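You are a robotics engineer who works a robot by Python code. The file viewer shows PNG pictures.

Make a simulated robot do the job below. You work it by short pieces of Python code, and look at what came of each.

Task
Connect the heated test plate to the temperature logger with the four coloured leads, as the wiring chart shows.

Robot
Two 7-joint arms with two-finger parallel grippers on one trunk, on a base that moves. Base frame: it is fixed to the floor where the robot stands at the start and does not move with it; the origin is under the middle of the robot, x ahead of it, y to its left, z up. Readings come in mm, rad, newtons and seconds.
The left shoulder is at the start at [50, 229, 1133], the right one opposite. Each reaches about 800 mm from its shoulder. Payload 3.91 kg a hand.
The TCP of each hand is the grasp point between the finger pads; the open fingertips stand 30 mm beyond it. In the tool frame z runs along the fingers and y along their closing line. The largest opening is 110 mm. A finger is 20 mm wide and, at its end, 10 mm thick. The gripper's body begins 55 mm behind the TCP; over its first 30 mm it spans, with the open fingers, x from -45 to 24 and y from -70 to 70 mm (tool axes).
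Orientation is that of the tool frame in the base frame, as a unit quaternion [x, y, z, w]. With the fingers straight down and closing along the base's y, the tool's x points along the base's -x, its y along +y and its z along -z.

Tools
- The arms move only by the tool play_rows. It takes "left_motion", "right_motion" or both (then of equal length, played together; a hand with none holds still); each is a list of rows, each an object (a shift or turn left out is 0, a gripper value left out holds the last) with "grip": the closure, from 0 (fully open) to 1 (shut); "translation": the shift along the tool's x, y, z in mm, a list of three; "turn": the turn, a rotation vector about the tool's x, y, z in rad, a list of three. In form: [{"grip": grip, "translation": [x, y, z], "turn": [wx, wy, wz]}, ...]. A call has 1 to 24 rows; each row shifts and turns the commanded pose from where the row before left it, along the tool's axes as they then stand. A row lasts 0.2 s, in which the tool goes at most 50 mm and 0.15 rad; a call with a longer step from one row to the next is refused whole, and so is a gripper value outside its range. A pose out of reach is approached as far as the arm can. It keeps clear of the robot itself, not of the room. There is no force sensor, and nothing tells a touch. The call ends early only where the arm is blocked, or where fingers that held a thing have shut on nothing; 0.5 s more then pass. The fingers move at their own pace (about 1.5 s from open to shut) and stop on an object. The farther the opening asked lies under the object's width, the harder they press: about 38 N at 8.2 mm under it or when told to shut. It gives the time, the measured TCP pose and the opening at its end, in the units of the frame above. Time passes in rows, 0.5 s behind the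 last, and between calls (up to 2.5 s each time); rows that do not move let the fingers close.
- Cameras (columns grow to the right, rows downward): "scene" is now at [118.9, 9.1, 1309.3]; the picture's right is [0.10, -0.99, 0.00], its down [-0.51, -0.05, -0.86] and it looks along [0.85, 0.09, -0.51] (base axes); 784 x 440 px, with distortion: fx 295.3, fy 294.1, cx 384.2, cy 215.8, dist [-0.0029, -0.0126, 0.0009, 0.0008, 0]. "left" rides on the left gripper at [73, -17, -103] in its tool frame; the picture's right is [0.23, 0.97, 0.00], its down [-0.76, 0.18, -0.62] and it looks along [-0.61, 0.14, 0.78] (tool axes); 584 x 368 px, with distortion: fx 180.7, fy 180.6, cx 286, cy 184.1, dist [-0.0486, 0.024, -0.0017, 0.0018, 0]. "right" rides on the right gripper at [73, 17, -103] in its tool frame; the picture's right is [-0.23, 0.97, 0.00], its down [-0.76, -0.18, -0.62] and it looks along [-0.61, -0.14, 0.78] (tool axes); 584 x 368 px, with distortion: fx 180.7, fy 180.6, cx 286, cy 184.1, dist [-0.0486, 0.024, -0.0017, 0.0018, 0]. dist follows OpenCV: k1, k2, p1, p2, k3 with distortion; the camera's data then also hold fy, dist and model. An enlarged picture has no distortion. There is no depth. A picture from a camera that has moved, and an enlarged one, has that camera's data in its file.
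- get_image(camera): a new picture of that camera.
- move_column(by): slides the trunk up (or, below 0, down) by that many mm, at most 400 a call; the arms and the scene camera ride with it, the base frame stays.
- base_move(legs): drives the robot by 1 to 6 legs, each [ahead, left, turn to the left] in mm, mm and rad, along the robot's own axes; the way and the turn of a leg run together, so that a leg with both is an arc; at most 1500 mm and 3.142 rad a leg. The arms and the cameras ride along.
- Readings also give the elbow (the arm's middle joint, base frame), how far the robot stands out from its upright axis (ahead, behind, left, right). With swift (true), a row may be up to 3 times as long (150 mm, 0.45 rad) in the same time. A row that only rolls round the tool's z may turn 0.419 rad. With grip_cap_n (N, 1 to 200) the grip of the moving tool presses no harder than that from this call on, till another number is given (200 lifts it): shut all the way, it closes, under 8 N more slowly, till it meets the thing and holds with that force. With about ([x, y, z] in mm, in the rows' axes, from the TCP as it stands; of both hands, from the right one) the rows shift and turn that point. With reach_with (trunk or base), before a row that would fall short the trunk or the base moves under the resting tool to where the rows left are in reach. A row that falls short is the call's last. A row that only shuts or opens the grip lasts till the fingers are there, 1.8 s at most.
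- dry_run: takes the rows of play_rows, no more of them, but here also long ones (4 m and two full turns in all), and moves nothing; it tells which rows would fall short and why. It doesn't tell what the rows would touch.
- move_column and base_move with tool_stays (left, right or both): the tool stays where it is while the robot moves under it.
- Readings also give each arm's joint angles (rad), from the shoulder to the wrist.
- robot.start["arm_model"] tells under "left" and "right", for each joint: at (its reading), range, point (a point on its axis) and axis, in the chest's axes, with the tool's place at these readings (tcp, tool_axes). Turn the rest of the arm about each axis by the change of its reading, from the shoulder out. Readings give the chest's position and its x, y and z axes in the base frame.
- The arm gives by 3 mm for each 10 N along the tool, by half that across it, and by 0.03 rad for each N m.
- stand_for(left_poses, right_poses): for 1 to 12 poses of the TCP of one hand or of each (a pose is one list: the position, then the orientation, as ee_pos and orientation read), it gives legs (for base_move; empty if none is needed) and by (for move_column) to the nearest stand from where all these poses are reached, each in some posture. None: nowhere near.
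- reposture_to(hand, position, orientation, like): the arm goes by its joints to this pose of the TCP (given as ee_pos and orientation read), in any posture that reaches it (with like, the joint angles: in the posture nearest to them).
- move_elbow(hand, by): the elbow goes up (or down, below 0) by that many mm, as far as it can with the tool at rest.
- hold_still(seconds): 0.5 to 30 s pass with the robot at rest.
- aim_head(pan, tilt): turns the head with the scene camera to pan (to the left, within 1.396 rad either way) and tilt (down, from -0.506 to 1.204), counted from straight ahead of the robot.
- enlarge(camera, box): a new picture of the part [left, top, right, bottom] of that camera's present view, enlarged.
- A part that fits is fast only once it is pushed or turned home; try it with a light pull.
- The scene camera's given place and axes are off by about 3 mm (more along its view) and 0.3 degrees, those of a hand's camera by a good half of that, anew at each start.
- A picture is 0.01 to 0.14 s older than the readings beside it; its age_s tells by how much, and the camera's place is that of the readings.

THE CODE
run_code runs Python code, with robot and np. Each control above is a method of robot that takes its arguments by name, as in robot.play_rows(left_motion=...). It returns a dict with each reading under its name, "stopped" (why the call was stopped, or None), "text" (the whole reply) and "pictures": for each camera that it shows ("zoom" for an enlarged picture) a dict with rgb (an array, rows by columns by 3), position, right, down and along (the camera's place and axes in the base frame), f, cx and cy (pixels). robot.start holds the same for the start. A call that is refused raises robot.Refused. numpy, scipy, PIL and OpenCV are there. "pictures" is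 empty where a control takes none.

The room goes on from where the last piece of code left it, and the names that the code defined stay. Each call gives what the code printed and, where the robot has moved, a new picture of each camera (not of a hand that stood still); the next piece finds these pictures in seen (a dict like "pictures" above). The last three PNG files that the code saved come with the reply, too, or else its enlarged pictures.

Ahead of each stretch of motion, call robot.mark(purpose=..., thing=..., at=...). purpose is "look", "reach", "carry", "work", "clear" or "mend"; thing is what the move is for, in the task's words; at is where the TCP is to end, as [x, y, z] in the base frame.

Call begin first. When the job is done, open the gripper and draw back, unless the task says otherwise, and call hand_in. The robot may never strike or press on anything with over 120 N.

Request:
begin()

```text
The code runs in /workdir/runs/start0.
clock: 0.0
left_ee_pos: [384.0, 303.8, 1135.1]
left_orientation: [-0.001, 1.0, 0.0, 0.0]
left_grip_width: 110.2
left_joint angles: [-0.34, 2.231, 0.635, 1.88, 2.218, -1.56, 0.628]
left_elbow: [131.1, 466.6, 1317.6]
right_ee_pos: [406.7, -94.8, 1217.7]
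right_orientation: [0.0, 1.0, 0.0, 0.0]
right_grip_width: 110.1
right_joint angles: [2.166, 0.454, -1.482, 1.522, -1.025, 1.92, -1.948]
right_elbow: [288.2, -345.0, 1293.2]
trunk travel left (down, up): [-353.0, 150.0]
robot x, y, heading: [1.3, -0.8, -0.001]
stands out: [451.0, 295.0, 541.0, 410.0]
chest position: [0.5, 0.9, 1131.7]
chest axes: [[1.0, 0.0, 0.0], [0.0, 1.0, 0.0], [0.0, 0.0, 1.0]]
head pan, tilt: [0.101, 0.539]
at 0 s; pictures: scene, right, left
```

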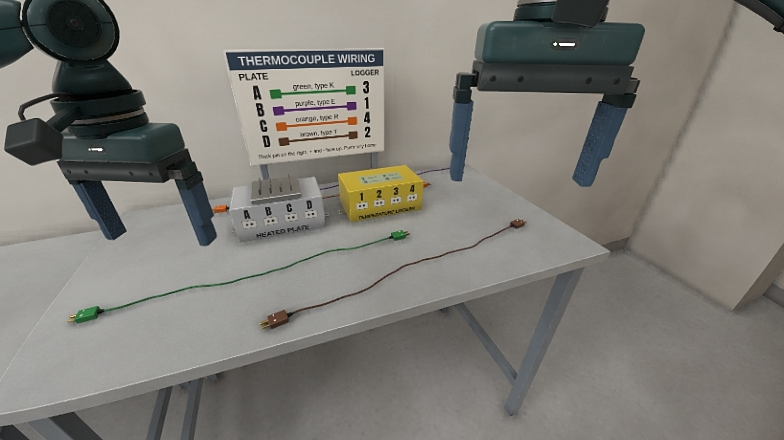

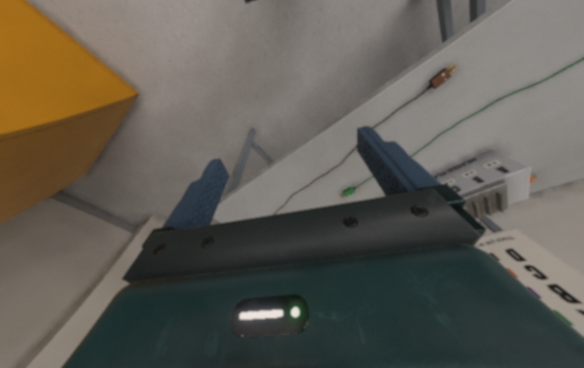

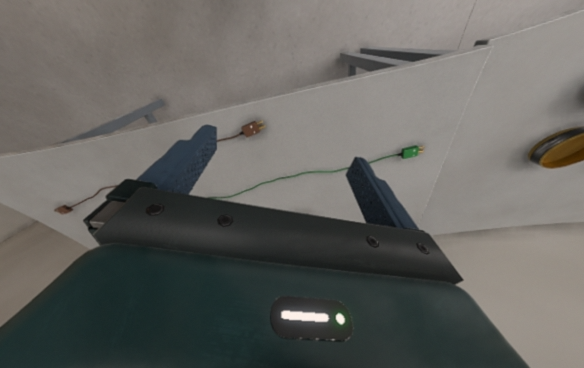

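```python
from PIL import Image
import json
print(robot.start.keys())
print(robot.start['arm_model'])
p=robot.start['pictures']['scene']
print({k:v for k,v in p.items() if k!='rgb'})
def zoom(cam,box,name):
    r=robot.enlarge(camera=cam,box=box)
    z=r['pictures']['zoom']
    Image.fromarray(z['rgb']).save(name)
    return z
z1=zoom('scene',[215,40,395,170],'z1.png')
z2=zoom('scene',[200,160,340,250],'z2.png')
z3=zoom('scene',[325,150,465,240],'z3.png')
print({k:v for k,v in z1.items() if k!='rgb'},z1['rgb'].shape)
```

```text
dict_keys(['stopped', 'text', 'clock', 'left_ee_pos', 'left_orientation', 'left_grip_width', 'left_joint angles', 'left_elbow', 'right_ee_pos', 'right_orientation', 'right_grip_width', 'right_joint angles', 'right_elbow', 'trunk travel left (down, up)', 'robot x, y, heading', 'stands out', 'chest position', 'chest axes', 'head pan, tilt', 'pictures', 'arm_model'])
{'left': {'at': [-0.33982, 2.23123, 0.63495, 1.87972, 2.21849, -1.5598, 0.62832], 'range': [[-1.15192, 2.96706], [-0.40143, 2.56563], [-2.56563, 2.56563], [0.03491, 2.51327], [-2.86234, 2.86234], [-2.00713, 2.00713], [-3.00197, 3.00197]], 'point': [[50.0, 164.6, 0.0], [50.0, 229.0, 0.0], [69.0, 302.4, 53.8], [131.7, 466.5, 182.8], [218.9, 423.0, 193.8], [384.1, 303.3, 191.6], [384.1, 303.3, 136.6]], 'axis': [[0.0, -1.0, 0.0], [0.9428, 0.0, -0.3333], [-0.2045, -0.7897, -0.5784], [0.3473, 0.4939, -0.7971], [-0.8097, 0.5868, 0.0108], [-0.5868, -0.8097, -0.0004], [-0.0005, -0.0002, 1.0]], 'slides': [False, False, False, False, False, False, False], 'tcp': [384.1, 303.4, 1.6], 'tool_axes': [[-1.0, -0.0011, -0.0005], [-0.0011, 1.0, 0.0002], [0.0005, 0.0002, -1.0]]}, 'right': {'at': [2.16578, 0.45431, -1.48196, 1.5228, -1.02521, 1.91969, -1.94849], 'range': [[-1.15192, 2.96706], [-0.40143, 2.56563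], [-2.56563, 2.56563], [0.03491, 2.51327], [-2.86234, 2.86234], [-2.00713, 2.00713], [-3.00197, 3.00197]], 'point': [[50.0, -164.6, 0.0], [50.0, -229.0, 0.0], [119.2, -269.8, 46.8], [286.9, -347.1, 162.5], [334.9, -273.0, 205.1], [405.8, -94.9, 275.0], [405.8, -94.9, 220.0]], 'axis': [[0.0, -1.0, 0.0], [0.5606, 0.0, -0.8281], [0.7441, -0.4389, 0.5037], [-0.5906, -0.0798, 0.803], [0.3476, 0.8729, 0.3424], [-0.929, 0.3701, -0.0003], [0.0005, 0.0004, -1.0]], 'slides': [False, False, False, False, False, False, False], 'tcp': [405.9, -94.8, 85.0], 'tool_axes': [[-1.0, 0.0014, -0.0005], [0.0014, 1.0, 0.0004], [0.0005, 0.0004, -1.0]]}}
{'position': array([ 118.9,    9.1, 1309.3]), 'right': array([ 0.1018, -0.9948,  0.    ]), 'down': array([-0.5115, -0.0523, -0.8577]), 'along': array([ 0.8532,  0.0873, -0.5142]), 'f': 295.3, 'cx': 384.2, 'cy': 215.8, 'fy': 294.1, 'dist': array([-0.0029, -0.0126,  0.0009,  0.0008,  0.    ]), 'model': 'radial', 'age_s': 0.018}
{'position': array([ 118.9,    9.1, 1309.3]), 'right': array([ 0.1018, -0.9948,  0.    ]), 'down': array([-0.5115, -0.0523, -0.8577]), 'along': array([ 0.8532,  0.0873, -0.5142]), 'f': 988.4, 'cx': 660.1, 'cy': 597.2, 'age_s': 0.018} (443, 784, 3)
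at 0 s; pictures: z1.png, z2.png, z3.png
```

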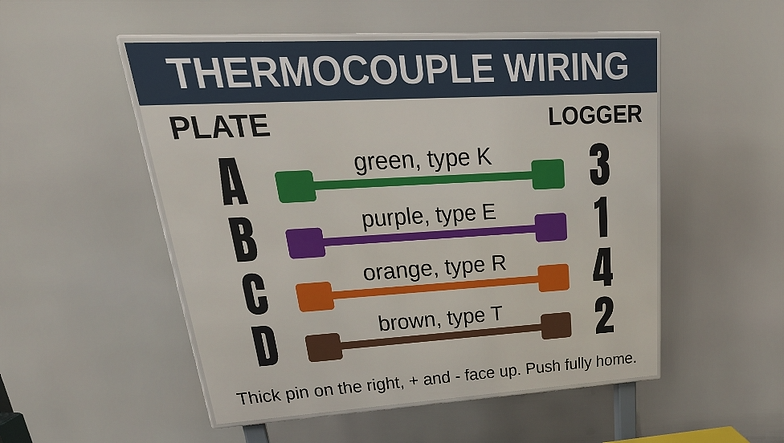

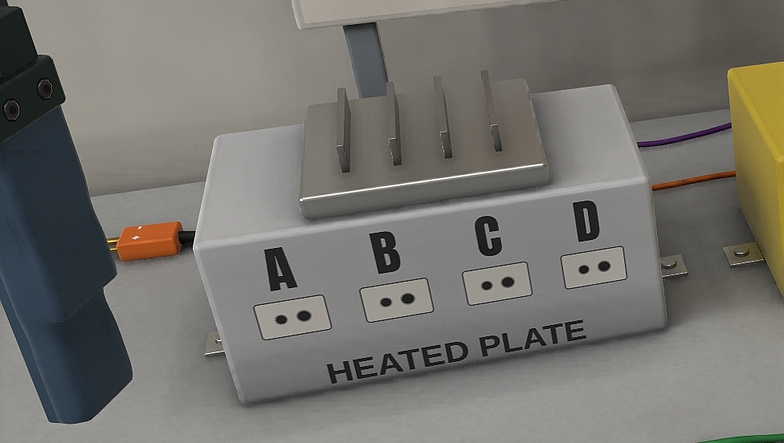

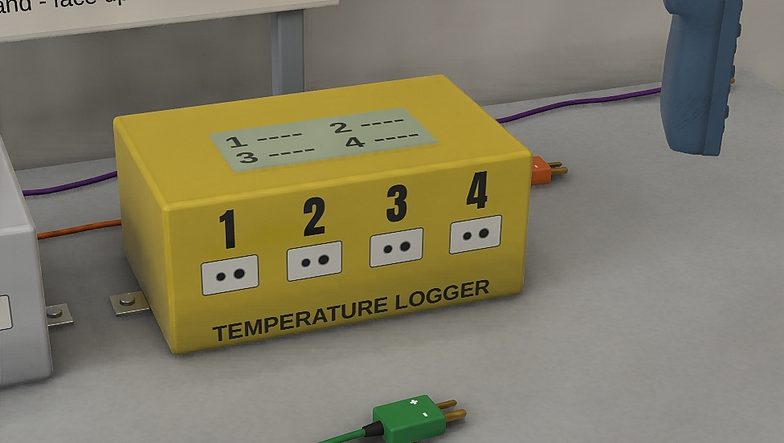

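```python
Z={}
Z['gL']=zoom('scene',[50,290,130,340],'z1.png')
Z['bL']=zoom('scene',[240,295,320,345],'z2.png')
Z['R']=zoom('scene',[380,200,540,260],'z3.png')
for k in Z: print({k:v for k,v in Z[k].items() if k in('f','cx','cy')},Z[k]['rgb'].shape)
```

```text
{'f': 2430.4, 'cx': 2880.5, 'cy': -618.5} (443, 784, 3)
{'f': 2587.5, 'cx': 1307.8, 'cy': -696.4} (443, 784, 3)
{'f': 1446.2, 'cx': 20.6, 'cy': 152.1} (443, 784, 3)
at 0 s; pictures: z1.png, z2.png, z3.png
```

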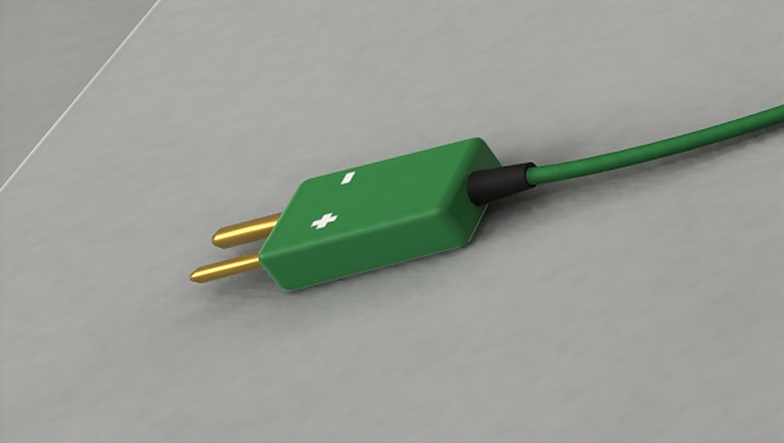

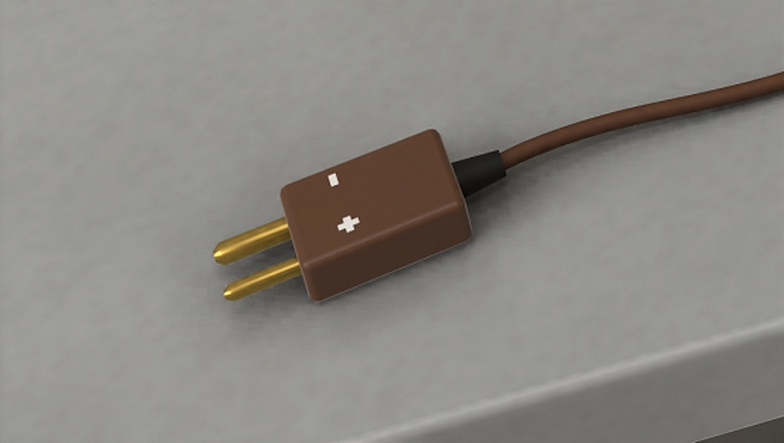

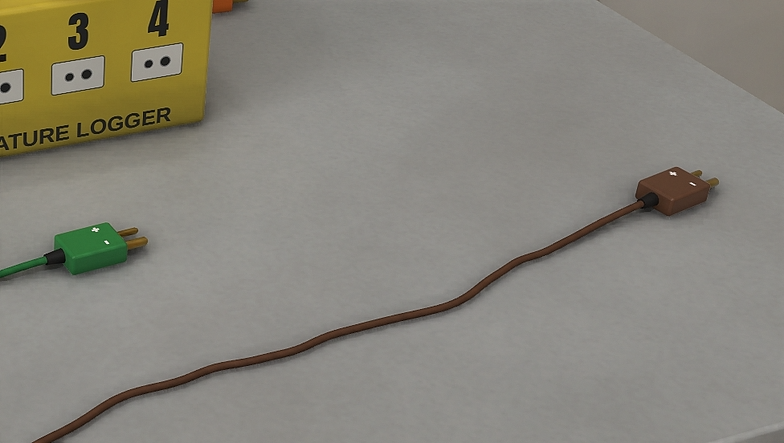

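```python
Z['l_g']=zoom('left',[380,130,450,175],'z1.png')
Z['l_b']=zoom('left',[220,105,290,150],'z2.png')
Z['r_p']=zoom('right',[430,135,560,225],'z3.png')
for k in Z: print(k,{k:v for k,v in Z[k].items() if k in('f','cx','cy','position')},Z[k]['rgb'].shape)
```

```text
gL {'position': array([ 118.9,    9.1, 1309.3]), 'f': 2430.4, 'cx': 2880.5, 'cy': -618.5} (443, 784, 3)
bL {'position': array([ 118.9,    9.1, 1309.3]), 'f': 2587.5, 'cx': 1307.8, 'cy': -696.4} (443, 784, 3)
R {'position': array([ 118.9,    9.1, 1309.3]), 'f': 1446.2, 'cx': 20.6, 'cy': 152.1} (443, 784, 3)
l_g {'position': array([ 311.7,  286.5, 1236.5]), 'f': 1458.1, 'cx': -765.3, 'cy': 444.0} (372, 584, 3)
l_b {'position': array([ 311.7,  286.5, 1236.5]), 'f': 1462.4, 'cx': 546.7, 'cy': 648.3} (372, 584, 3)
r_p {'position': array([ 332.4,  -78.7, 1322. ]), 'f': 731.9, 'cx': -549.8, 'cy': 201.7} (372, 584, 3)
at 0 s; pictures: z1.png, z2.png, z3.png
```

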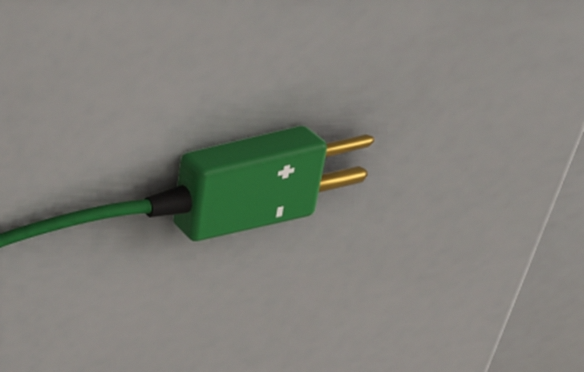

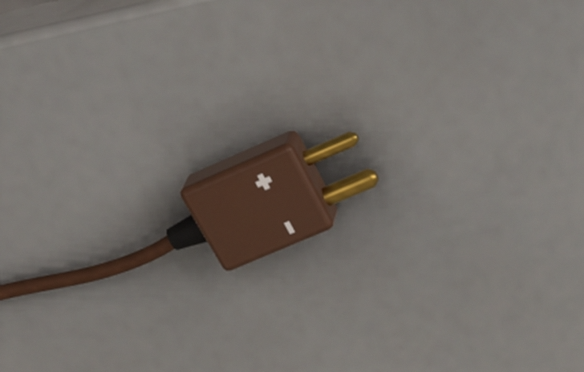

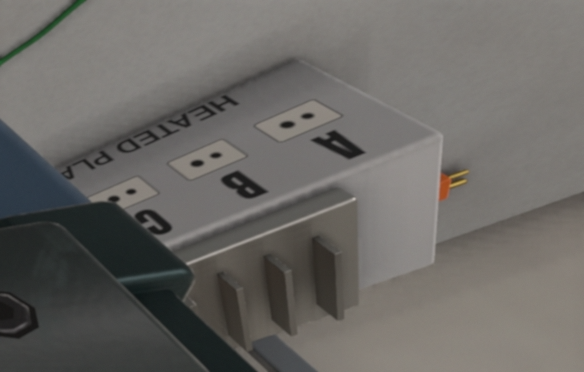

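```python
import cv2
from scipy.spatial.transform import Rotation as Rot
np.set_printoptions(precision=2,suppress=True,linewidth=150)
def ray(p,u,v):
    if 'dist' in p and p['dist'] is not None:
        K=np.array([[p['f'],0,p['cx']],[0,p.get('fy',p['f']),p['cy']],[0,0,1]])
        x,y=cv2.undistortPoints(np.array([[[u,v]]],float),K,np.array(p['dist'],float))[0,0]
    else:
        x,y=(u-p['cx'])/p['f'],(v-p['cy'])/p['f']
    d=np.array(p['right'])*x+np.array(p['down'])*y+np.array(p['along'])
    return np.array(p['position'],float),d/np.linalg.norm(d)
def tri(*obs):
    A=np.zeros((3,3));b=np.zeros(3);rs=[]
    for p,u,v in obs:
        o,d=ray(p,u,v);M=np.eye(3)-np.outer(d,d);A+=M;b+=M@o;rs.append((o,M))
    X=np.linalg.solve(A,b)
    return X,[round(float(np.linalg.norm(M@(X-o))),2) for o,M in rs]
def onz(p,u,v,z):
    o,d=ray(p,u,v);return o+d*(z-o[2])/d[2]
def proj(p,X):
    q=np.array(X,float)-p['position'];x,y,z=q@p['right'],q@p['down'],q@p['along']
    x,y=x/z,y/z
    if 'dist' in p and p['dist'] is not None:
        k1,k2,p1,p2,k3=p['dist'];r2=x*x+y*y;s=1+k1*r2+k2*r2*r2
        x,y=x*s+2*p1*x*y+p2*(r2+2*x*x),y*s+p1*(r2+2*y*y)+2*p2*x*y
    return np.array([p['cx']+p['f']*x,p['cy']+p.get('fy',p['f'])*y])
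Z['plate']=zoom('scene',[200,160,340,250],'z1.png')
Z['log']=zoom('scene',[325,150,465,240],'z2.png')
print('g+',tri((Z['gL'],324,220),(Z['l_g'],286,171)))
print('g-',tri((Z['gL'],348,177),(Z['l_g'],280,212)))
print('g thin tip',tri((Z['gL'],190,278),(Z['l_g'],374,140)))
print('g thick tip',tri((Z['gL'],212,240),(Z['l_g'],368,174)))
print('b+',tri((Z['bL'],348,224),(Z['l_b'],263,181)))
print('b-',tri((Z['bL'],333,180),(Z['l_b'],289,228)))
print('b thin tip',tri((Z['bL'],224,295),(Z['l_b'],358,137)))
print('b thick tip',tri((Z['bL'],214,256),(Z['l_b'],377,177)))
for n,a,b in [('A thin',(281,319),(308,117)),('A thick',(304,316),(287,124)),('B thin',(386,302),(216,155)),('B thick',(408,298),(197,162)),('topleft',(197,249),(442,133)),('botleft',(243,405),(297,59)),('backleft',(216,137),(434,262))]:
    print(n,tri((Z['plate'],*a),(Z['r_p'],*b)))
Z['back']=zoom('scene',[400,150,490,200],'z3.png')
```

```text
g+ (array([436.68, 628.9 , 858.37]), [1.25, 1.25])
g- (array([449.08, 636.92, 857.51]), [1.26, 1.26])
g thin tip (array([425.16, 655.45, 849.25]), [1.21, 1.21])
g thick tip (array([435.05, 661.24, 849.45]), [1.17, 1.17])
b+ (array([466.09, 247.72, 862.07]), [1.26, 1.26])
b- (array([477.26, 255.91, 861.78]), [1.39, 1.39])
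b thin tip (array([451.79, 269.79, 854.63]), [1.28, 1.28])
b thick tip (array([461.03, 276.35, 854.71]), [1.39, 1.39])
A thin (array([724.98, 430.09, 895.77]), [0.68, 0.68])
A thick (array([727.72, 418.36, 896.43]), [0.42, 0.42])
B thin (array([745.06, 380.8 , 896.88]), [0.49, 0.49])
B thick (array([747.88, 369.24, 898.1 ]), [0.16, 0.16])
topleft (array([709.81, 454.23, 946.34]), [1.1, 1.1])
botleft (array([713.15, 458.09, 846.07]), [0.78, 0.78])
backleft (array([836.84, 515.9 , 945.05]), [0.49, 0.49])
at 0 s; pictures: z1.png, z2.png, z3.png
```

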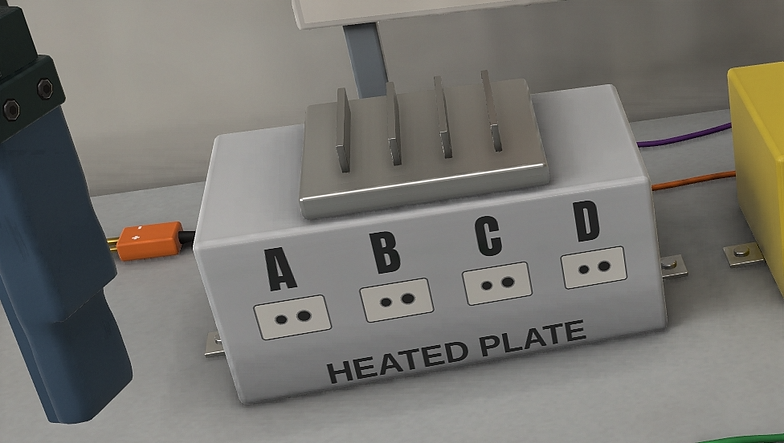

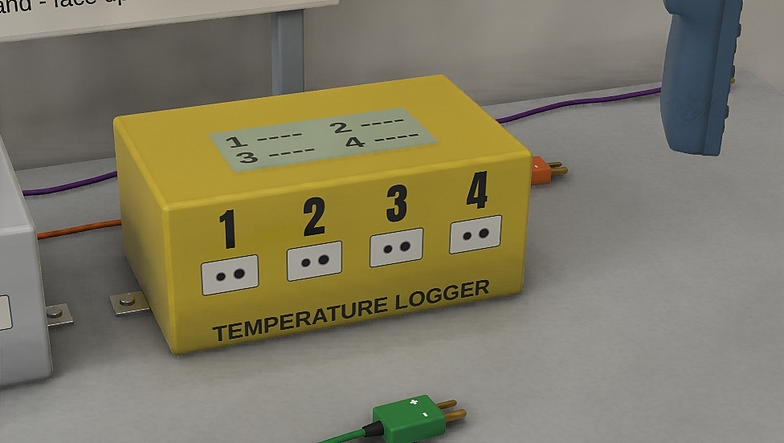

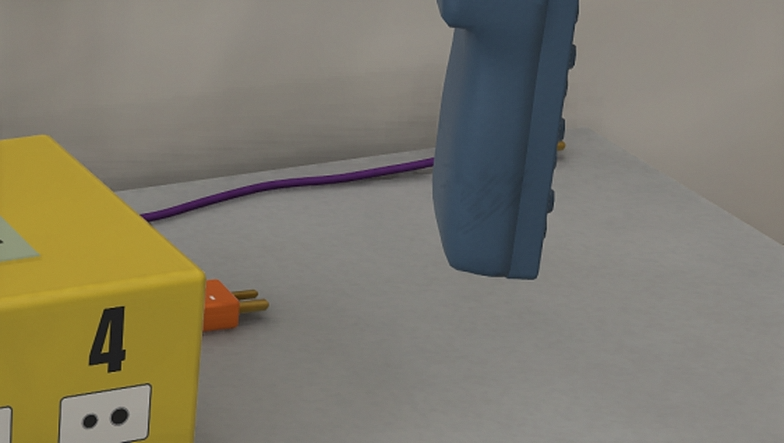

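```python
S0=robot.start['pictures']['scene']
zt=846
pts={'front edge L':(0,425),'front edge mid':(300,340),'front right corner':(610,252),'right edge':(540,207),'back right':(468,165),'back L':(0,246),'seam back':(108,231),'seam front':(0,392)}
for k,v in pts.items(): print(k,onz(S0,*v,zt))
for k,(p,u,v,z) in {'plate bl':('plate',243,405,0),'plate br':('plate',667,329,0),'plate tl':('plate',197,249,100),'plate tr':('plate',649,179,100),'plate tbl':('plate',216,137,100),'plate tbr':('plate',613,84,100),
 'log bl':('log',175,354,0),'log br':('log',523,294,0),'log tl':('log',166,208,100),'log tr':('log',531,152,100),'log tbl':('log',114,118,100),'log tbr':('log',444,75,100),
 'orangeL':('plate',150,232,13),'orangeR':('log',540,163,13),'purple tip':('back',562,146,6),'purple mid':('plate',690,137,2),'orange mid':('plate',690,181,2),
 'gR':('R',90,240,13),'bR':('R',672,184,13),'corner':('back',582,129,0),'backedge':('back',120,192,0),'backedge2':('plate',100,195,0),
 'A':('plate',292,317,50),'B':('plate',397,300,50),'C':('plate',497,284,50),'D':('plate',594,267,50),'1':('log',230,275,50),'2':('log',315,261,50),'3':('log',396,248,50),'4':('log',476,235,50)}.items():
    print(k,onz(Z[p],u,v,zt+z))
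Image.fromarray(S0['rgb']).resize((1568,880),Image.LANCZOS).save('z1.png')
Z['mid']=zoom('scene',[170,110,480,260],'z2.png')
```

```text
front edge L [236.21 588.49 846.  ]
front edge mid [440.18 193.76 846.  ]
front right corner [ 767.99 -501.48  846.  ]
right edge [ 994.08 -404.85  846.  ]
back right [1347.72 -226.36  846.  ]
back L [ 622.69 1118.51  846.  ]
seam back [724.61 863.04 846.  ]
seam front [281.06 642.8  846.  ]
plate bl [712.29 457.1  846.  ]
plate br [809.59 248.54 846.  ]
plate tl [708.67 452.96 946.  ]
plate tr [807.43 247.68 946.  ]
plate tbl [834.05 513.75 946.  ]
plate tbr [932.74 306.94 946.  ]
log bl [843.14 182.41 846.  ]
log br [937.65 -26.4  846.  ]
log tl [838.7  180.75 946.  ]
log tr [936.71 -24.75 946.  ]
log tbl [962.69 240.23 946.  ]
log tbr [1059.4    33.06  946.  ]
orangeL [867.52 601.07 859.  ]
orangeR [1113.27  -39.28  859.  ]
purple tip [1314.64 -206.73  852.  ]
purple mid [1062.66  300.98  848.  ]
orange mid [993.09 282.72 848.  ]
gR [776.46  38.03 859.  ]
bR [ 868.76 -296.61  859.  ]
corner [1354.5  -222.37  846.  ]
backedge [1250.      3.73  846.  ]
backedge2 [934.96 682.43 846.  ]
A [726.18 424.08 896.  ]
B [748.28 375.93 896.  ]
C [769.93 328.25 896.  ]
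D [793.29 280.82 896.  ]
1 [854.4  148.85 896.  ]
2 [876.67 101.08 896.  ]
3 [898.18  53.96 896.  ]
4 [920.35   5.88 896.  ]
at 0 s; pictures: z1.png, z2.png
```

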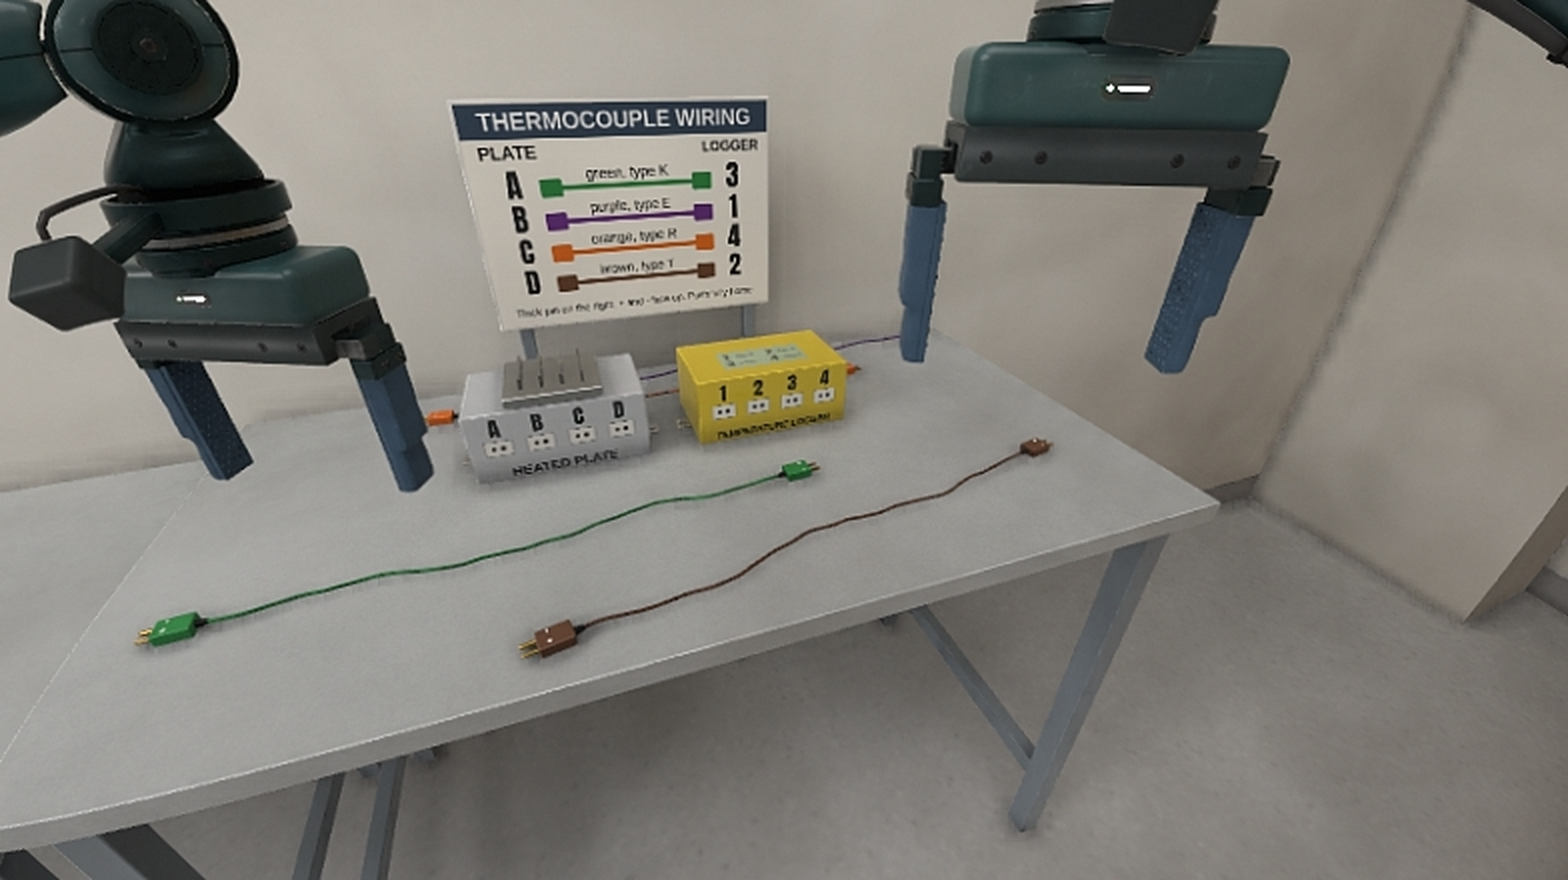

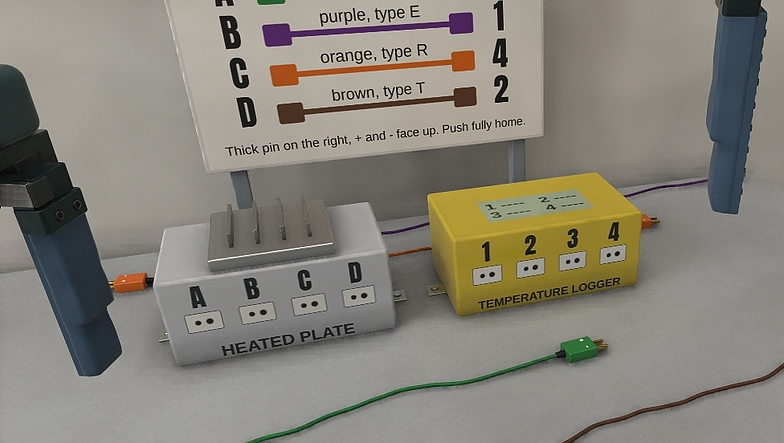

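```python
Z['r_c']=zoom('right',[460,200,584,320],'z1.png')
Z['chart']=zoom('scene',[215,40,395,170],'z2.png')
```

```text
at 0 s; pictures: z1.png, z2.png
```

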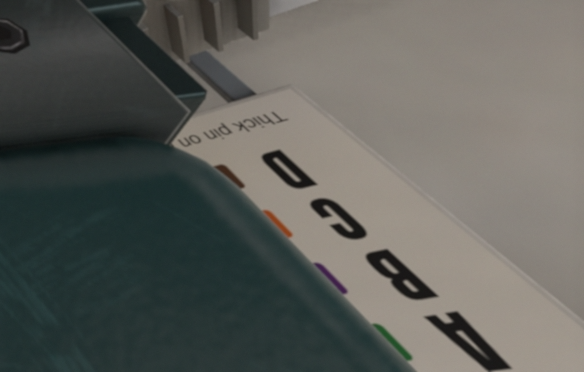

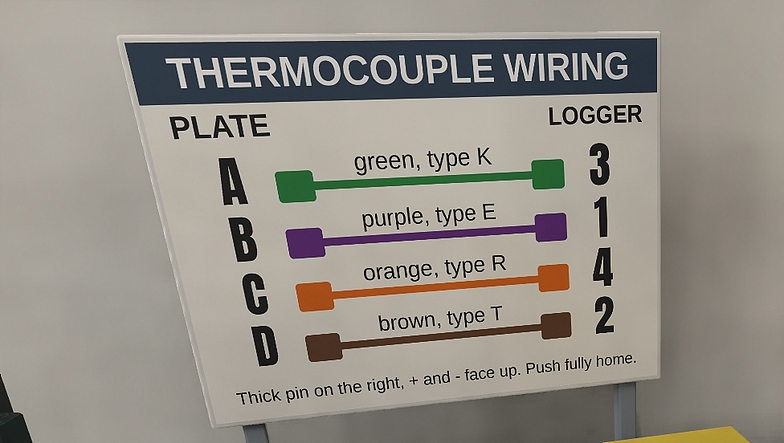

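```python
TH=np.radians(24.9)
U=np.array([np.cos(TH),np.sin(TH),0]);V=np.array([-np.sin(TH),np.cos(TH),0]);W=np.array([0,0,1.])
RT=np.stack([U,V,W],1)
def T(X): return RT.T@np.array(X,float)
def B(q): return RT@np.array(q,float)
def onu(p,px,py,u):
    o,d=ray(p,px,py);return o+d*(u-o@U)/(d@U)
for n,a,b in [('corner',(213,428),(291,87)),('D',(266,346),(289,168)),('C',(255,294),(338,219)),('B',(244,240),(402,273)),('post',(255,425),(242,97))]:
    X,e=tri((Z['chart'],*a),(Z['r_c'],*b));print(n,T(X),e)
uc=T(tri((Z['chart'],266,346),(Z['r_c'],289,168))[0])[0]
for a in [(213,428),(660,379),(660,32),(118,37),(255,425),(625,385)]: print(T(onu(Z['chart'],*a,uc)))
print('fin',[ (T(tri((Z['plate'],*a),(Z['r_p'],*b))[0])) for a,b in [((301,200),(356,199)),((341,148),(333,254)),((341,89),(338,318))]])
print(T(robot.start['left_ee_pos']),T(robot.start['right_ee_pos']))
R0=robot.start['pictures']['right'];L0=robot.start['pictures']['left']
Image.fromarray(R0['rgb']).resize((1168,736),Image.LANCZOS).save('z1.png')
Image.fromarray(L0['rgb']).resize((1168,736),Image.LANCZOS).save('z2.png')
for px in [(138,95),(30,0),(0,138),(98,170),(0,222)]:
    print(px,[onz(R0,*px,z) for z in (0,500,900)], ray(R0,*px)[1])
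print(T(onz(L0,555,150,860)))
```

```text
corner [1060.5    66.6   975.37] [0.74, 0.74]
D [1037.83    5.39 1051.83] [0.29, 0.29]
C [1051.75    6.26 1093.71] [0.27, 0.27]
B [1037.13    5.36 1141.45] [0.35, 0.35]
post [1057.92   29.81  973.32] [0.59, 0.59]
[1037.83   63.8   982.63]
[1037.83 -361.65  981.55]
[1037.83 -361.68 1289.1 ]
[1037.83   63.01 1288.75]
[1037.83   28.47  981.03]
[1037.83 -324.21  979.39]
fin [array([846.9 ,  61.6 , 959.35]), array([874.08,  39.6 , 972.83]), array([949.33,  39.91, 975.08])]
[ 476.22  113.88 1135.1 ] [ 328.98 -257.22 1217.7 ]
(138, 95) [array([  367.3, -1127.3,     0. ]), array([ 354.1, -730.7,  500. ]), array([ 343.54, -413.43,  900.  ])] [ 0.02 -0.62 -0.78]
(30, 0) [array([  -87.49, -1305.26,     0.  ]), array([  71.32, -841.35,  500.  ]), array([ 198.36, -470.23,  900.  ])] [-0.23 -0.66 -0.71]
(0, 138) [array([  421.93, -2347.76,     0.  ]), array([  388.07, -1489.56,   500.  ]), array([ 360.98, -803.01,  900.  ])] [ 0.03 -0.86 -0.5 ]
(98, 170) [array([  810.55, -1938.18,     0.  ]), array([  629.7 , -1234.89,   500.  ]), array([ 485.03, -672.27,  900.  ])] [ 0.21 -0.8  -0.57]
(0, 222) [array([ 1160.68, -3504.11,     0.  ]), array([  847.41, -2208.57,   500.  ]), array([  596.8 , -1172.14,   900.  ])] [ 0.22 -0.91 -0.35]
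[725.62 690.81 860.  ]
at 0 s; pictures: z1.png, z2.png
```

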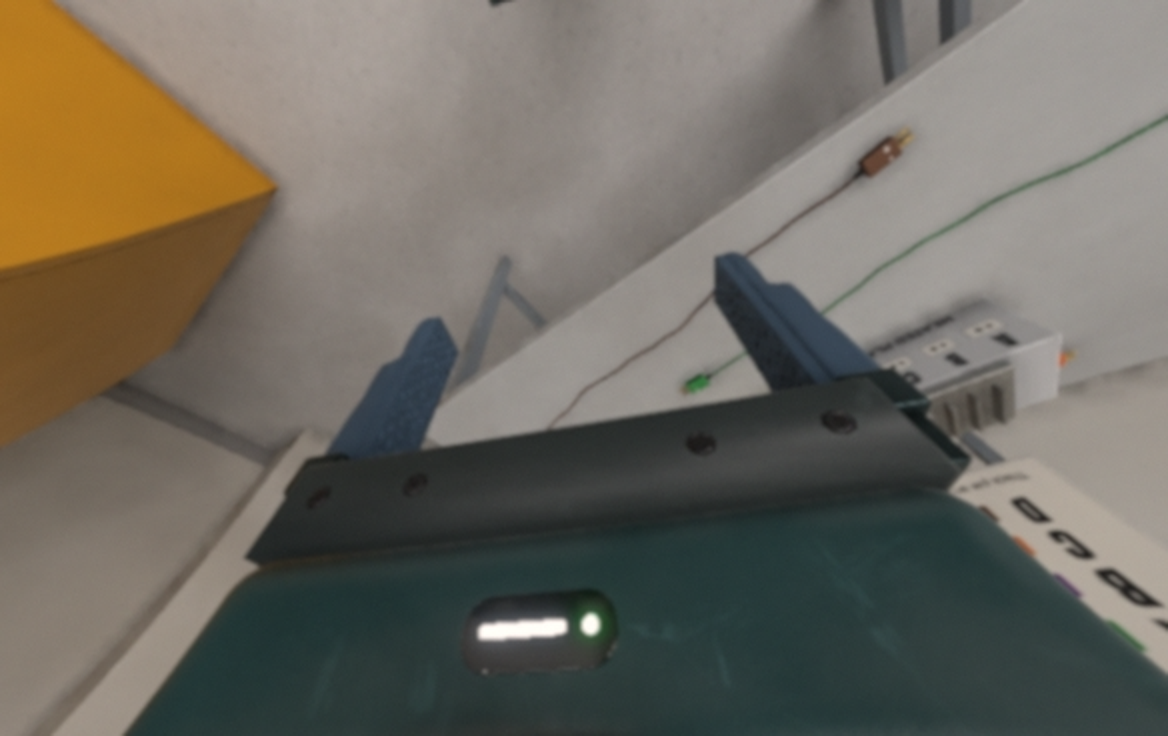

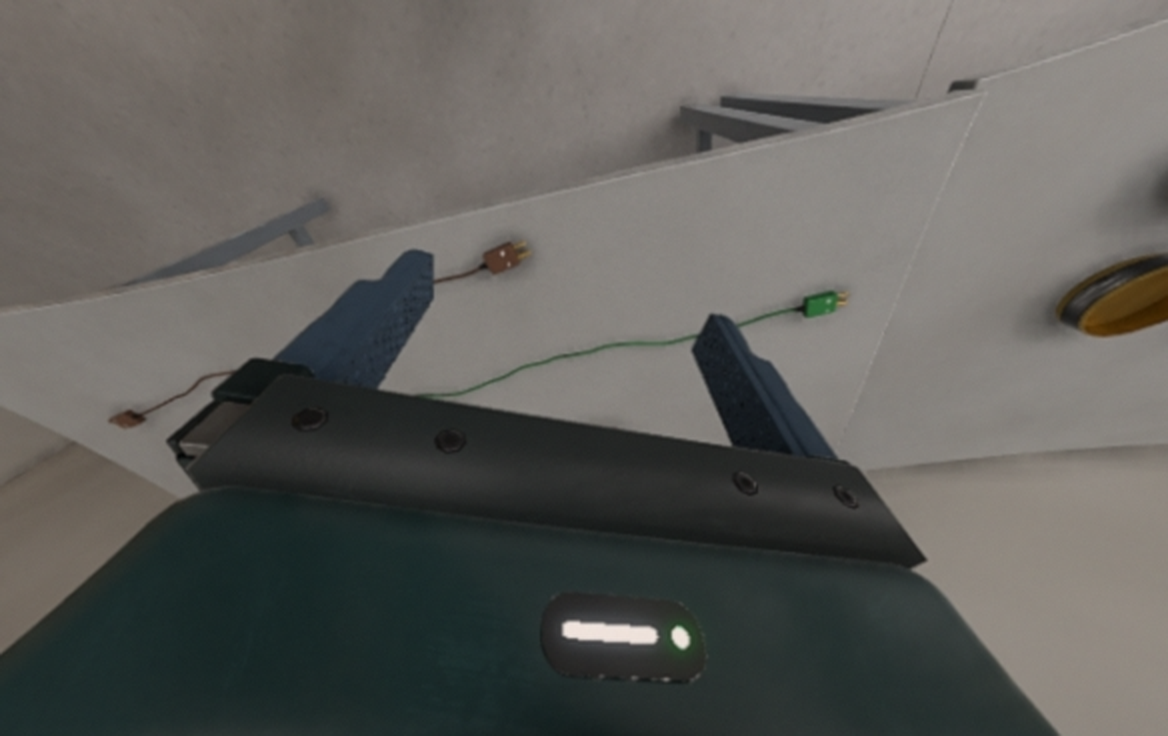

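```python
for n,px in {'wall corner':(628,247),'partition end':(735,312),'partition2':(784,272),'leg FR':(511,414),'leg BR':(443,311),'leg L back':(215,376)}.items(): print(n,T(onz(S0,*px,0)))
print('base bit',onz(R0,255,2,0),onz(R0,255,2,200))
print('legs left cam',T(onz(L0,345,55,0)),T(onz(L0,362,50,0)),T(onz(L0,162,101,0)))
Z['r_base']=zoom('right',[180,0,420,80],'z1.png')
Z['l_top']=zoom('left',[100,0,500,120],'z2.png')
Z['under']=zoom('scene',[0,280,620,440],'z3.png')
```

```text
wall corner [ 1167.   -2307.33     0.  ]
partition end [  510.51 -2299.92     0.  ]
partition2 [  576.02 -3101.9      0.  ]
leg FR [ 519.46 -728.15   -0.  ]
leg BR [1084.93 -726.13    0.  ]
leg L back [1086.78  434.14    0.  ]
base bit [ 130.31 -198.49    0.  ] [ 160.88 -180.37  200.  ]
legs left cam [524.37 442.46   0.  ] [519.88 535.38   0.  ] [ 527.72 -723.7     0.  ]
at 0 s; pictures: z1.png, z2.png, z3.png
```

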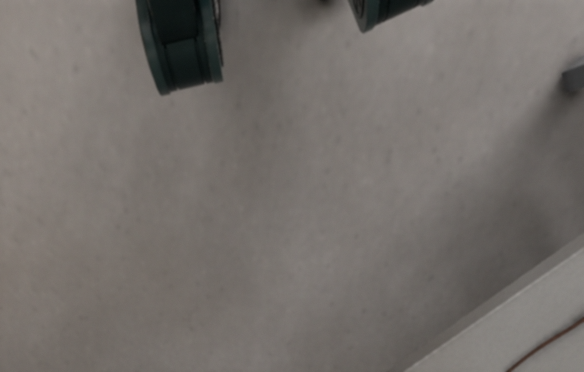

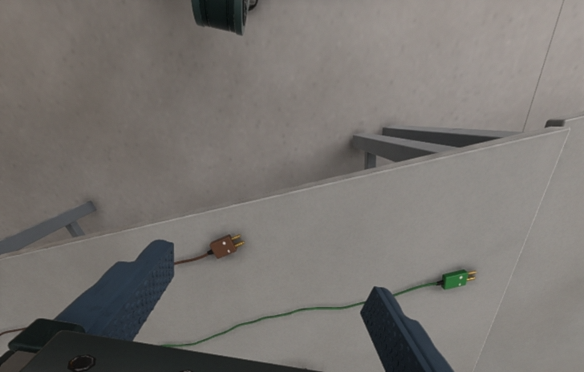

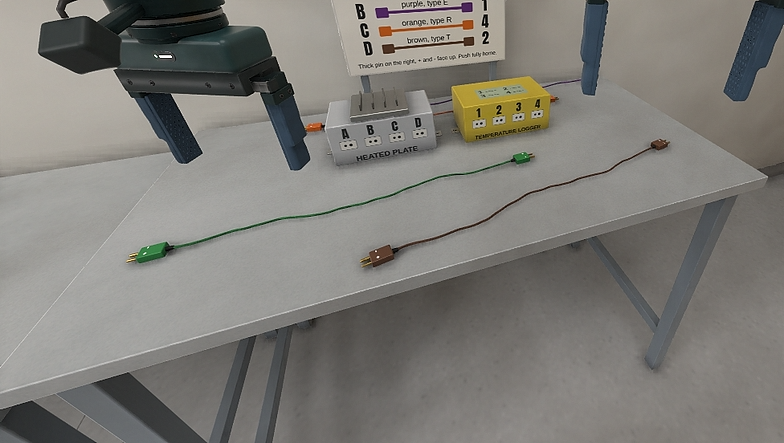

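```python
def zm(cam,c,w=None,name=None):
    W_,H_=(784,440) if cam=='scene' else (584,368)
    if w is None: w=W_/6
    h=w*H_/W_
    l=min(max(c[0]-w/2,0),W_-w);t=min(max(c[1]-h/2,0),H_-h)
    z=robot.enlarge(camera=cam,box=[float(l),float(t),float(l+w),float(t+h)])['pictures']['zoom']
    if name: Image.fromarray(z['rgb']).save(name)
    return z
Z['plate6']=zm('scene',(280,212));Z['log6']=zm('scene',(385,195))
robot.mark(purpose='look',thing='table edge, leads and sockets',at=robot.start['right_ee_pos'])
r=robot.aim_head(pan=0.0,tilt=0.92)
print(r['text'])
```

```text
clock: 1.2
left_ee_pos: [384.0, 303.7, 1135.1]
left_orientation: [-0.001, 1.0, 0.0, 0.0]
left_grip_width: 110.2
left_joint angles: [-0.34, 2.231, 0.635, 1.88, 2.218, -1.56, 0.628]
left_elbow: [131.1, 466.6, 1317.6]
right_ee_pos: [406.7, -94.8, 1217.8]
right_orientation: [0.0, 1.0, 0.0, 0.0]
right_grip_width: 110.1
right_joint angles: [2.166, 0.454, -1.482, 1.522, -1.025, 1.92, -1.948]
right_elbow: [288.2, -345.0, 1293.2]
trunk travel left (down, up): [-353.0, 150.0]
robot x, y, heading: [1.3, -0.8, -0.001]
stands out: [451.0, 295.0, 541.0, 410.0]
chest position: [0.5, 0.9, 1131.7]
chest axes: [[1.0, 0.0, 0.0], [0.0, 1.0, 0.0], [0.0, 0.0, 1.0]]
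head pan, tilt: [0.0, 0.92]
at 1 s; pictures: scene, 020_zoom.png, 021_zoom.png
```

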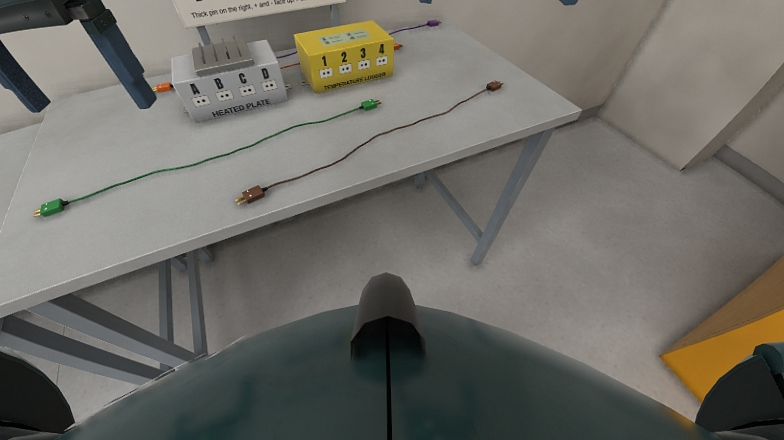

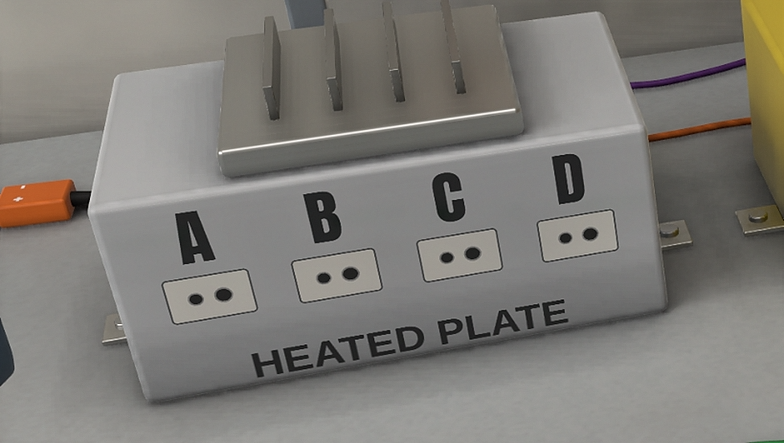

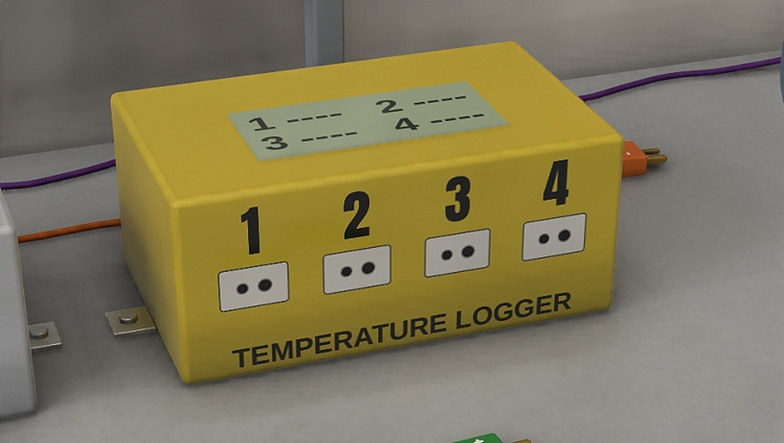

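```python
S1=seen['scene'];print(S1['position'])
Z['pR']=zm('scene',(420,35),name='z1.png');Z['oL']=zm('scene',(170,85),name='z2.png')
from scipy.optimize import least_squares
AM=robot.start['arm_model']
def fk(h,q):
    m=AM[h];R=np.eye(3);t=np.zeros(3);P=[]
    for i in range(7):
        p=np.array(m['point'][i]);a=np.array(m['axis'][i]);a=a/np.linalg.norm(a)
        P.append(R@p+t)
        Ri=Rot.from_rotvec(a*(q[i]-m['at'][i])).as_matrix()
        t=t+R@(p-Ri@p);R=R@Ri
    return R@np.array(m['tcp'])+t,R@np.array(m['tool_axes']).T,np.array(P)
def Rz(a): return Rot.from_euler('z',a,degrees=True).as_matrix()
def Ry(a): return Rot.from_euler('y',a,degrees=True).as_matrix()
def Rx(a): return Rot.from_euler('x',a,degrees=True).as_matrix()
DOWN=np.diag([-1.,1,-1])
def ori(yaw,tilt=0): # table frame; fingers lean toward the pins by tilt
    return Rz(yaw)@Ry(-tilt)@DOWN
def ik(h,p,R,stand,q0):
    u0,v0,hd,zc=stand
    pc=Rz(-hd)@(np.array(p)-[u0,v0,zc]);Rc=Rz(-hd)@R
    rg=np.array(AM[h]['range'])
    def f(q):
        a,b,_=fk(h,q)
        return np.r_[a-pc,300*Rot.from_matrix(b@Rc.T).as_rotvec(),1.0*(q-q0)]
    s=least_squares(f,np.clip(q0,rg[:,0]+.031,rg[:,1]-.031),bounds=(rg[:,0]+.03,rg[:,1]-.03))
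    return s.x,np.linalg.norm(s.fun[:6])
def tcp_for(c,yaw,tilt,d=24):
    R=ori(yaw,tilt);return np.array(c,float)-R[:,2]*d,R
qL0=np.array(AM['left']['at']);qR0=np.array(AM['right']['at'])
for stand in [(270,-151,0,1132),(270,-151,0,1230)]:
    print(stand)
    for h,n,c,yaw in [('left','gL',(668,388,852),95),('left','A',(817,79,896),0),('left','bL',(531,29,852),100),('left','D',(817,-79,896),0),
      ('right','gR',(720,-292,852),-90),('right','3',(817,-329,896),0),('right','bR',(663,-635,852),-80),('right','1',(817,-225,896),0)]:
        p,R=tcp_for(c,yaw,12)
        q,e=ik(h,p,R,stand,qL0 if h=='left' else qR0)
        print(h,n,q,round(e,1),fk(h,q)[2][3])
```

```text
[ 103.7    0.  1277.7]
(270, -151, 0, 1132)
left gL [-0.7   1.95  0.19  1.63  1.64 -1.09  1.92] 0.0 [141.85 515.09  78.81]
left A [-1.09  2.54  0.76  1.6   1.82 -0.93  0.82] 0.0 [289.83 394.18 108.15]
left bL [-0.87  2.54  0.56  2.34  1.82 -0.95  2.97] 68.2 [259.56 396.75 156.34]
left D [-1.12  2.54  0.98  1.83  1.65 -0.95  1.14] 91.0 [292.94 391.84 104.7 ]
right gR [ 1.64  0.5  -1.88  1.73 -1.63  1.49 -0.34] 0.0 [ 331.38 -359.96   12.34]
right 3 [ 1.69  0.65 -1.82  1.59 -1.66  1.27 -2.18] 0.0 [ 307.46 -401.     24.68]
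right bR [ 1.7   1.44 -1.94  1.84 -1.83  1.39 -1.31] 0.0 [ 108.57 -534.03    0.19]
right 1 [ 1.68  0.37 -1.81  1.47 -1.64  1.28 -2.02] 0.0 [ 344.44 -323.93   27.72]
(270, -151, 0, 1230)
left gL [-1.11  2.08  0.25  1.51  1.7  -0.77  1.98] 0.0 [198.74 496.52  52.95]
left A [-1.12  2.54  0.56  1.7   1.72 -0.64  0.92] 44.5 [292.37 396.84  97.89]
left bL [-1.12  2.54  0.49  2.21  1.62 -0.82  2.97] 93.5 [292.08 397.76  97.03]
left D [-1.12  2.54  0.77  1.89  1.55 -0.72  1.22] 131.6 [292.96 394.06 101.1 ]
right gR [ 1.4   0.45 -1.89  1.6  -1.82  1.39 -0.35] 0.0 [ 331.76 -348.02  -54.08]
right 3 [ 1.52  0.6  -1.9   1.51 -1.78  1.09 -2.15] 0.0 [ 315.57 -388.86  -19.78]
right bR [ 1.49  1.33 -2.03  1.71 -1.9   1.11 -1.22] 0.0 [ 140.58 -525.66  -16.31]
right 1 [ 1.52  0.33 -1.9   1.39 -1.76  1.13 -2.  ] 0.0 [ 348.59 -311.42  -22.94]
at 1 s; pictures: z1.png, z2.png
```

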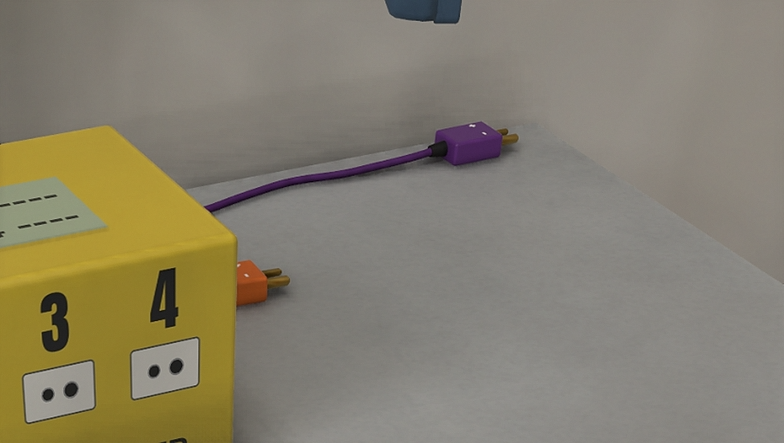

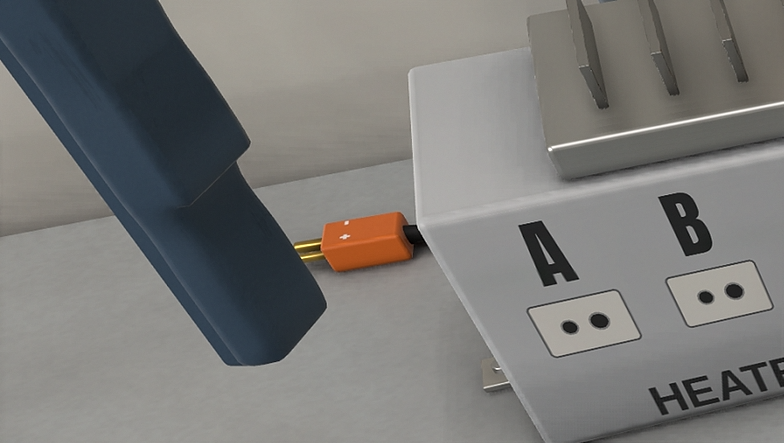

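```python
rng=np.random.default_rng(0)
stand=(270,-151,0,1132)
rg=np.array(AM['left']['range'])
for n,c,yaw in [('gL',(668,388,930),95),('D',(817,-79,896),0)]:
    p,R=tcp_for(c,yaw,12);out=[]
    for k in range(40):
        q0=rng.uniform(rg[:,0],rg[:,1]);q,e=ik('left',p,R,stand,q0)
        if e<1: out.append((np.min(np.minimum(q-rg[:,0],rg[:,1]-q)),q))
    out.sort(key=lambda x:-x[0])
    for m,q in out[:14]: print(n,round(m,2),q,fk('left',q)[2][3])
print(T(onz(Z['pR'],470,131,859)),T(onz(Z['oL'],362,226,859)))
```

```text
gL 0.65 [-0.45  1.89  0.21  1.66  1.64 -1.35  1.87] [112.29 521.64  83.53]
gL 0.64 [-0.46  1.88  0.24  1.66  1.62 -1.37  1.87] [111.45 522.91  79.61]
gL 0.58 [-0.52  1.83  0.34  1.66 -1.57  1.42 -1.27] [108.46 527.25  64.25]
gL 0.52 [-0.41  2.05  0.02  1.66 -1.36  1.19 -1.3 ] [124.52 504.33 123.03]
gL 0.37 [ 2.15  0.02  2.19  1.66 -2.32 -0.8   0.43] [315.18 250.86 160.31]
gL 0.35 [-0.8   1.73  0.73  1.66 -1.67  1.54 -1.28] [104.73 533.09  32.13]
gL 0.35 [ 1.49  1.46 -1.46  1.66  1.36 -1.66  1.85] [104.11 534.88  -2.08]
gL 0.33 [ 1.39  1.46 -1.35  1.66  1.35 -1.67  1.84] [104.22 534.82  -5.55]
gL 0.33 [ 1.31  1.46 -1.26  1.66 -1.8   1.68 -1.3 ] [104.3  534.75  -8.1 ]
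gL 0.31 [ 1.22  1.45 -1.16  1.66  1.33 -1.69  1.84] [104.52 534.6  -11.48]
gL 0.31 [ 1.17  1.45 -1.11  1.66 -1.81  1.7  -1.3 ] [104.57 534.52 -13.31]
gL 0.28 [ 0.98  1.43 -0.89  1.66 -1.84  1.73 -1.31] [105.23 533.9  -21.91]
gL 0.27 [ 1.33 -0.13  1.28  1.66 -1.39 -1.63  0.19] [352.3  208.02 -68.34]
gL 0.23 [ 1.56 -0.17  1.54  1.66 -1.6  -1.4   0.17] [359.01 197.31  -2.4 ]
D 0.72 [ 1.68  0.37 -1.81  1.47  1.5  -1.29  1.12] [345.05 322.36  26.97]
D 0.57 [ 1.81  0.33 -2.    1.47 -1.5   1.16 -2.02] [343.19 311.22  61.45]
D 0.57 [ 1.81  0.33 -2.    1.47 -1.5   1.16 -2.02] [343.17 311.12  61.68]
D 0.55 [ 1.81  0.32 -2.01  1.47  1.65 -1.15  1.12] [342.95 310.07  64.05]
D 0.51 [ 1.84  0.31 -2.06  1.47  1.69 -1.12  1.12] [342.12 306.26  72.07]
D 0.43 [ 1.9   0.28 -2.14  1.47 -1.38  1.05 -2.04] [340.12 298.06  86.92]
D 0.36 [ 1.3   0.35 -1.26  1.47  1.11 -1.64  1.02] [337.84 318.85 -74.64]
D 0.28 [ 1.99  0.21 -2.28  1.47  1.9  -0.95  1.07] [335.41 280.27 111.4 ]
D 0.25 [ 2.01  0.2  -2.32  1.47 -1.21  0.92 -2.08] [333.91 274.99 117.39]
D 0.03 [ 2.12  0.06 -2.54  1.47 -0.93  0.76 -2.2 ] [322.64 237.19 148.65]
D 0.03 [ 0.93  0.1  -0.66  1.47  0.53 -1.98  0.71] [ 307.25  247.41 -173.15]
D 0.03 [ 0.93  0.1  -0.66  1.47  0.53 -1.98  0.71] [ 307.24  247.4  -173.17]
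D 0.03 [ 0.93  0.1  -0.66  1.47  0.53 -1.98  0.71] [ 307.23  247.4  -173.18]
D 0.03 [ 2.12  0.06 -2.54  1.47 -0.93  0.76 -2.2 ] [322.64 237.2  148.66]
[1116.64 -713.33  859.  ] [1051.28  182.61  859.  ]
at 1 s; pictures: none, as the robot has not moved
```

```python
ST={'r':r}
def stand_now():
    x,y,h=ST['r']['robot x, y, heading'];t=T([x,y,0]);return (t[0],t[1],np.degrees(h-TH),ST['r']['chest position'][2])
def leg_between(a,b):
    d=Rz(-a[2])[:2,:2]@np.array([b[0]-a[0],b[1]-a[1]]);th=np.radians(b[2]-a[2])
    Vm=np.eye(2) if abs(th)<1e-4 else np.array([[np.sin(th),-(1-np.cos(th))],[1-np.cos(th),np.sin(th)]])/th
    l=np.linalg.solve(Vm,d);return [float(l[0]),float(l[1]),float(th)]
def pose(h,r=None):
    r=r or ST['r'];return T(r[h+'_ee_pos']),RT.T@Rot.from_quat(r[h+'_orientation']).as_matrix()
def ytr(R):
    a=Rot.from_matrix(R@DOWN.T).as_euler('ZYX',degrees=True);return np.array([a[0],-a[1],a[2]])
def show(r=None):
    r=r or ST['r'];print('t',r['clock'],'stopped',r['stopped'],'stand',np.array(stand_now()))
    for h in('left','right'):
        p,R=pose(h,r);print(' ',h,p,ytr(R),'w',r[h+'_grip_width'],'q',np.array(r[h+'_joint angles']))
def mark(purpose,thing,p): robot.mark(purpose=purpose,thing=thing,at=[round(float(x),1) for x in B(p)])
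mark('reach','green lead',[668,383,877])
ST['r']=robot.base_move(legs=[leg_between(stand_now(),(260,-130,0))]);show()
```

```text
t 3.6 stopped None stand [ 269.65 -132.33   -0.32 1132.5 ]
  left [ 652.5   170.41 1135.2 ] [-0.08 -0.    0.  ] w 110.2 q [-0.34  2.23  0.64  1.88  2.22 -1.56  0.63]
  right [ 673.68 -227.16 1218.5 ] [-0.19  0.14  0.09] w 110.1 q [ 2.17  0.45 -1.48  1.52 -1.02  1.92 -1.95]
at 4 s; pictures: scene, right, left
```

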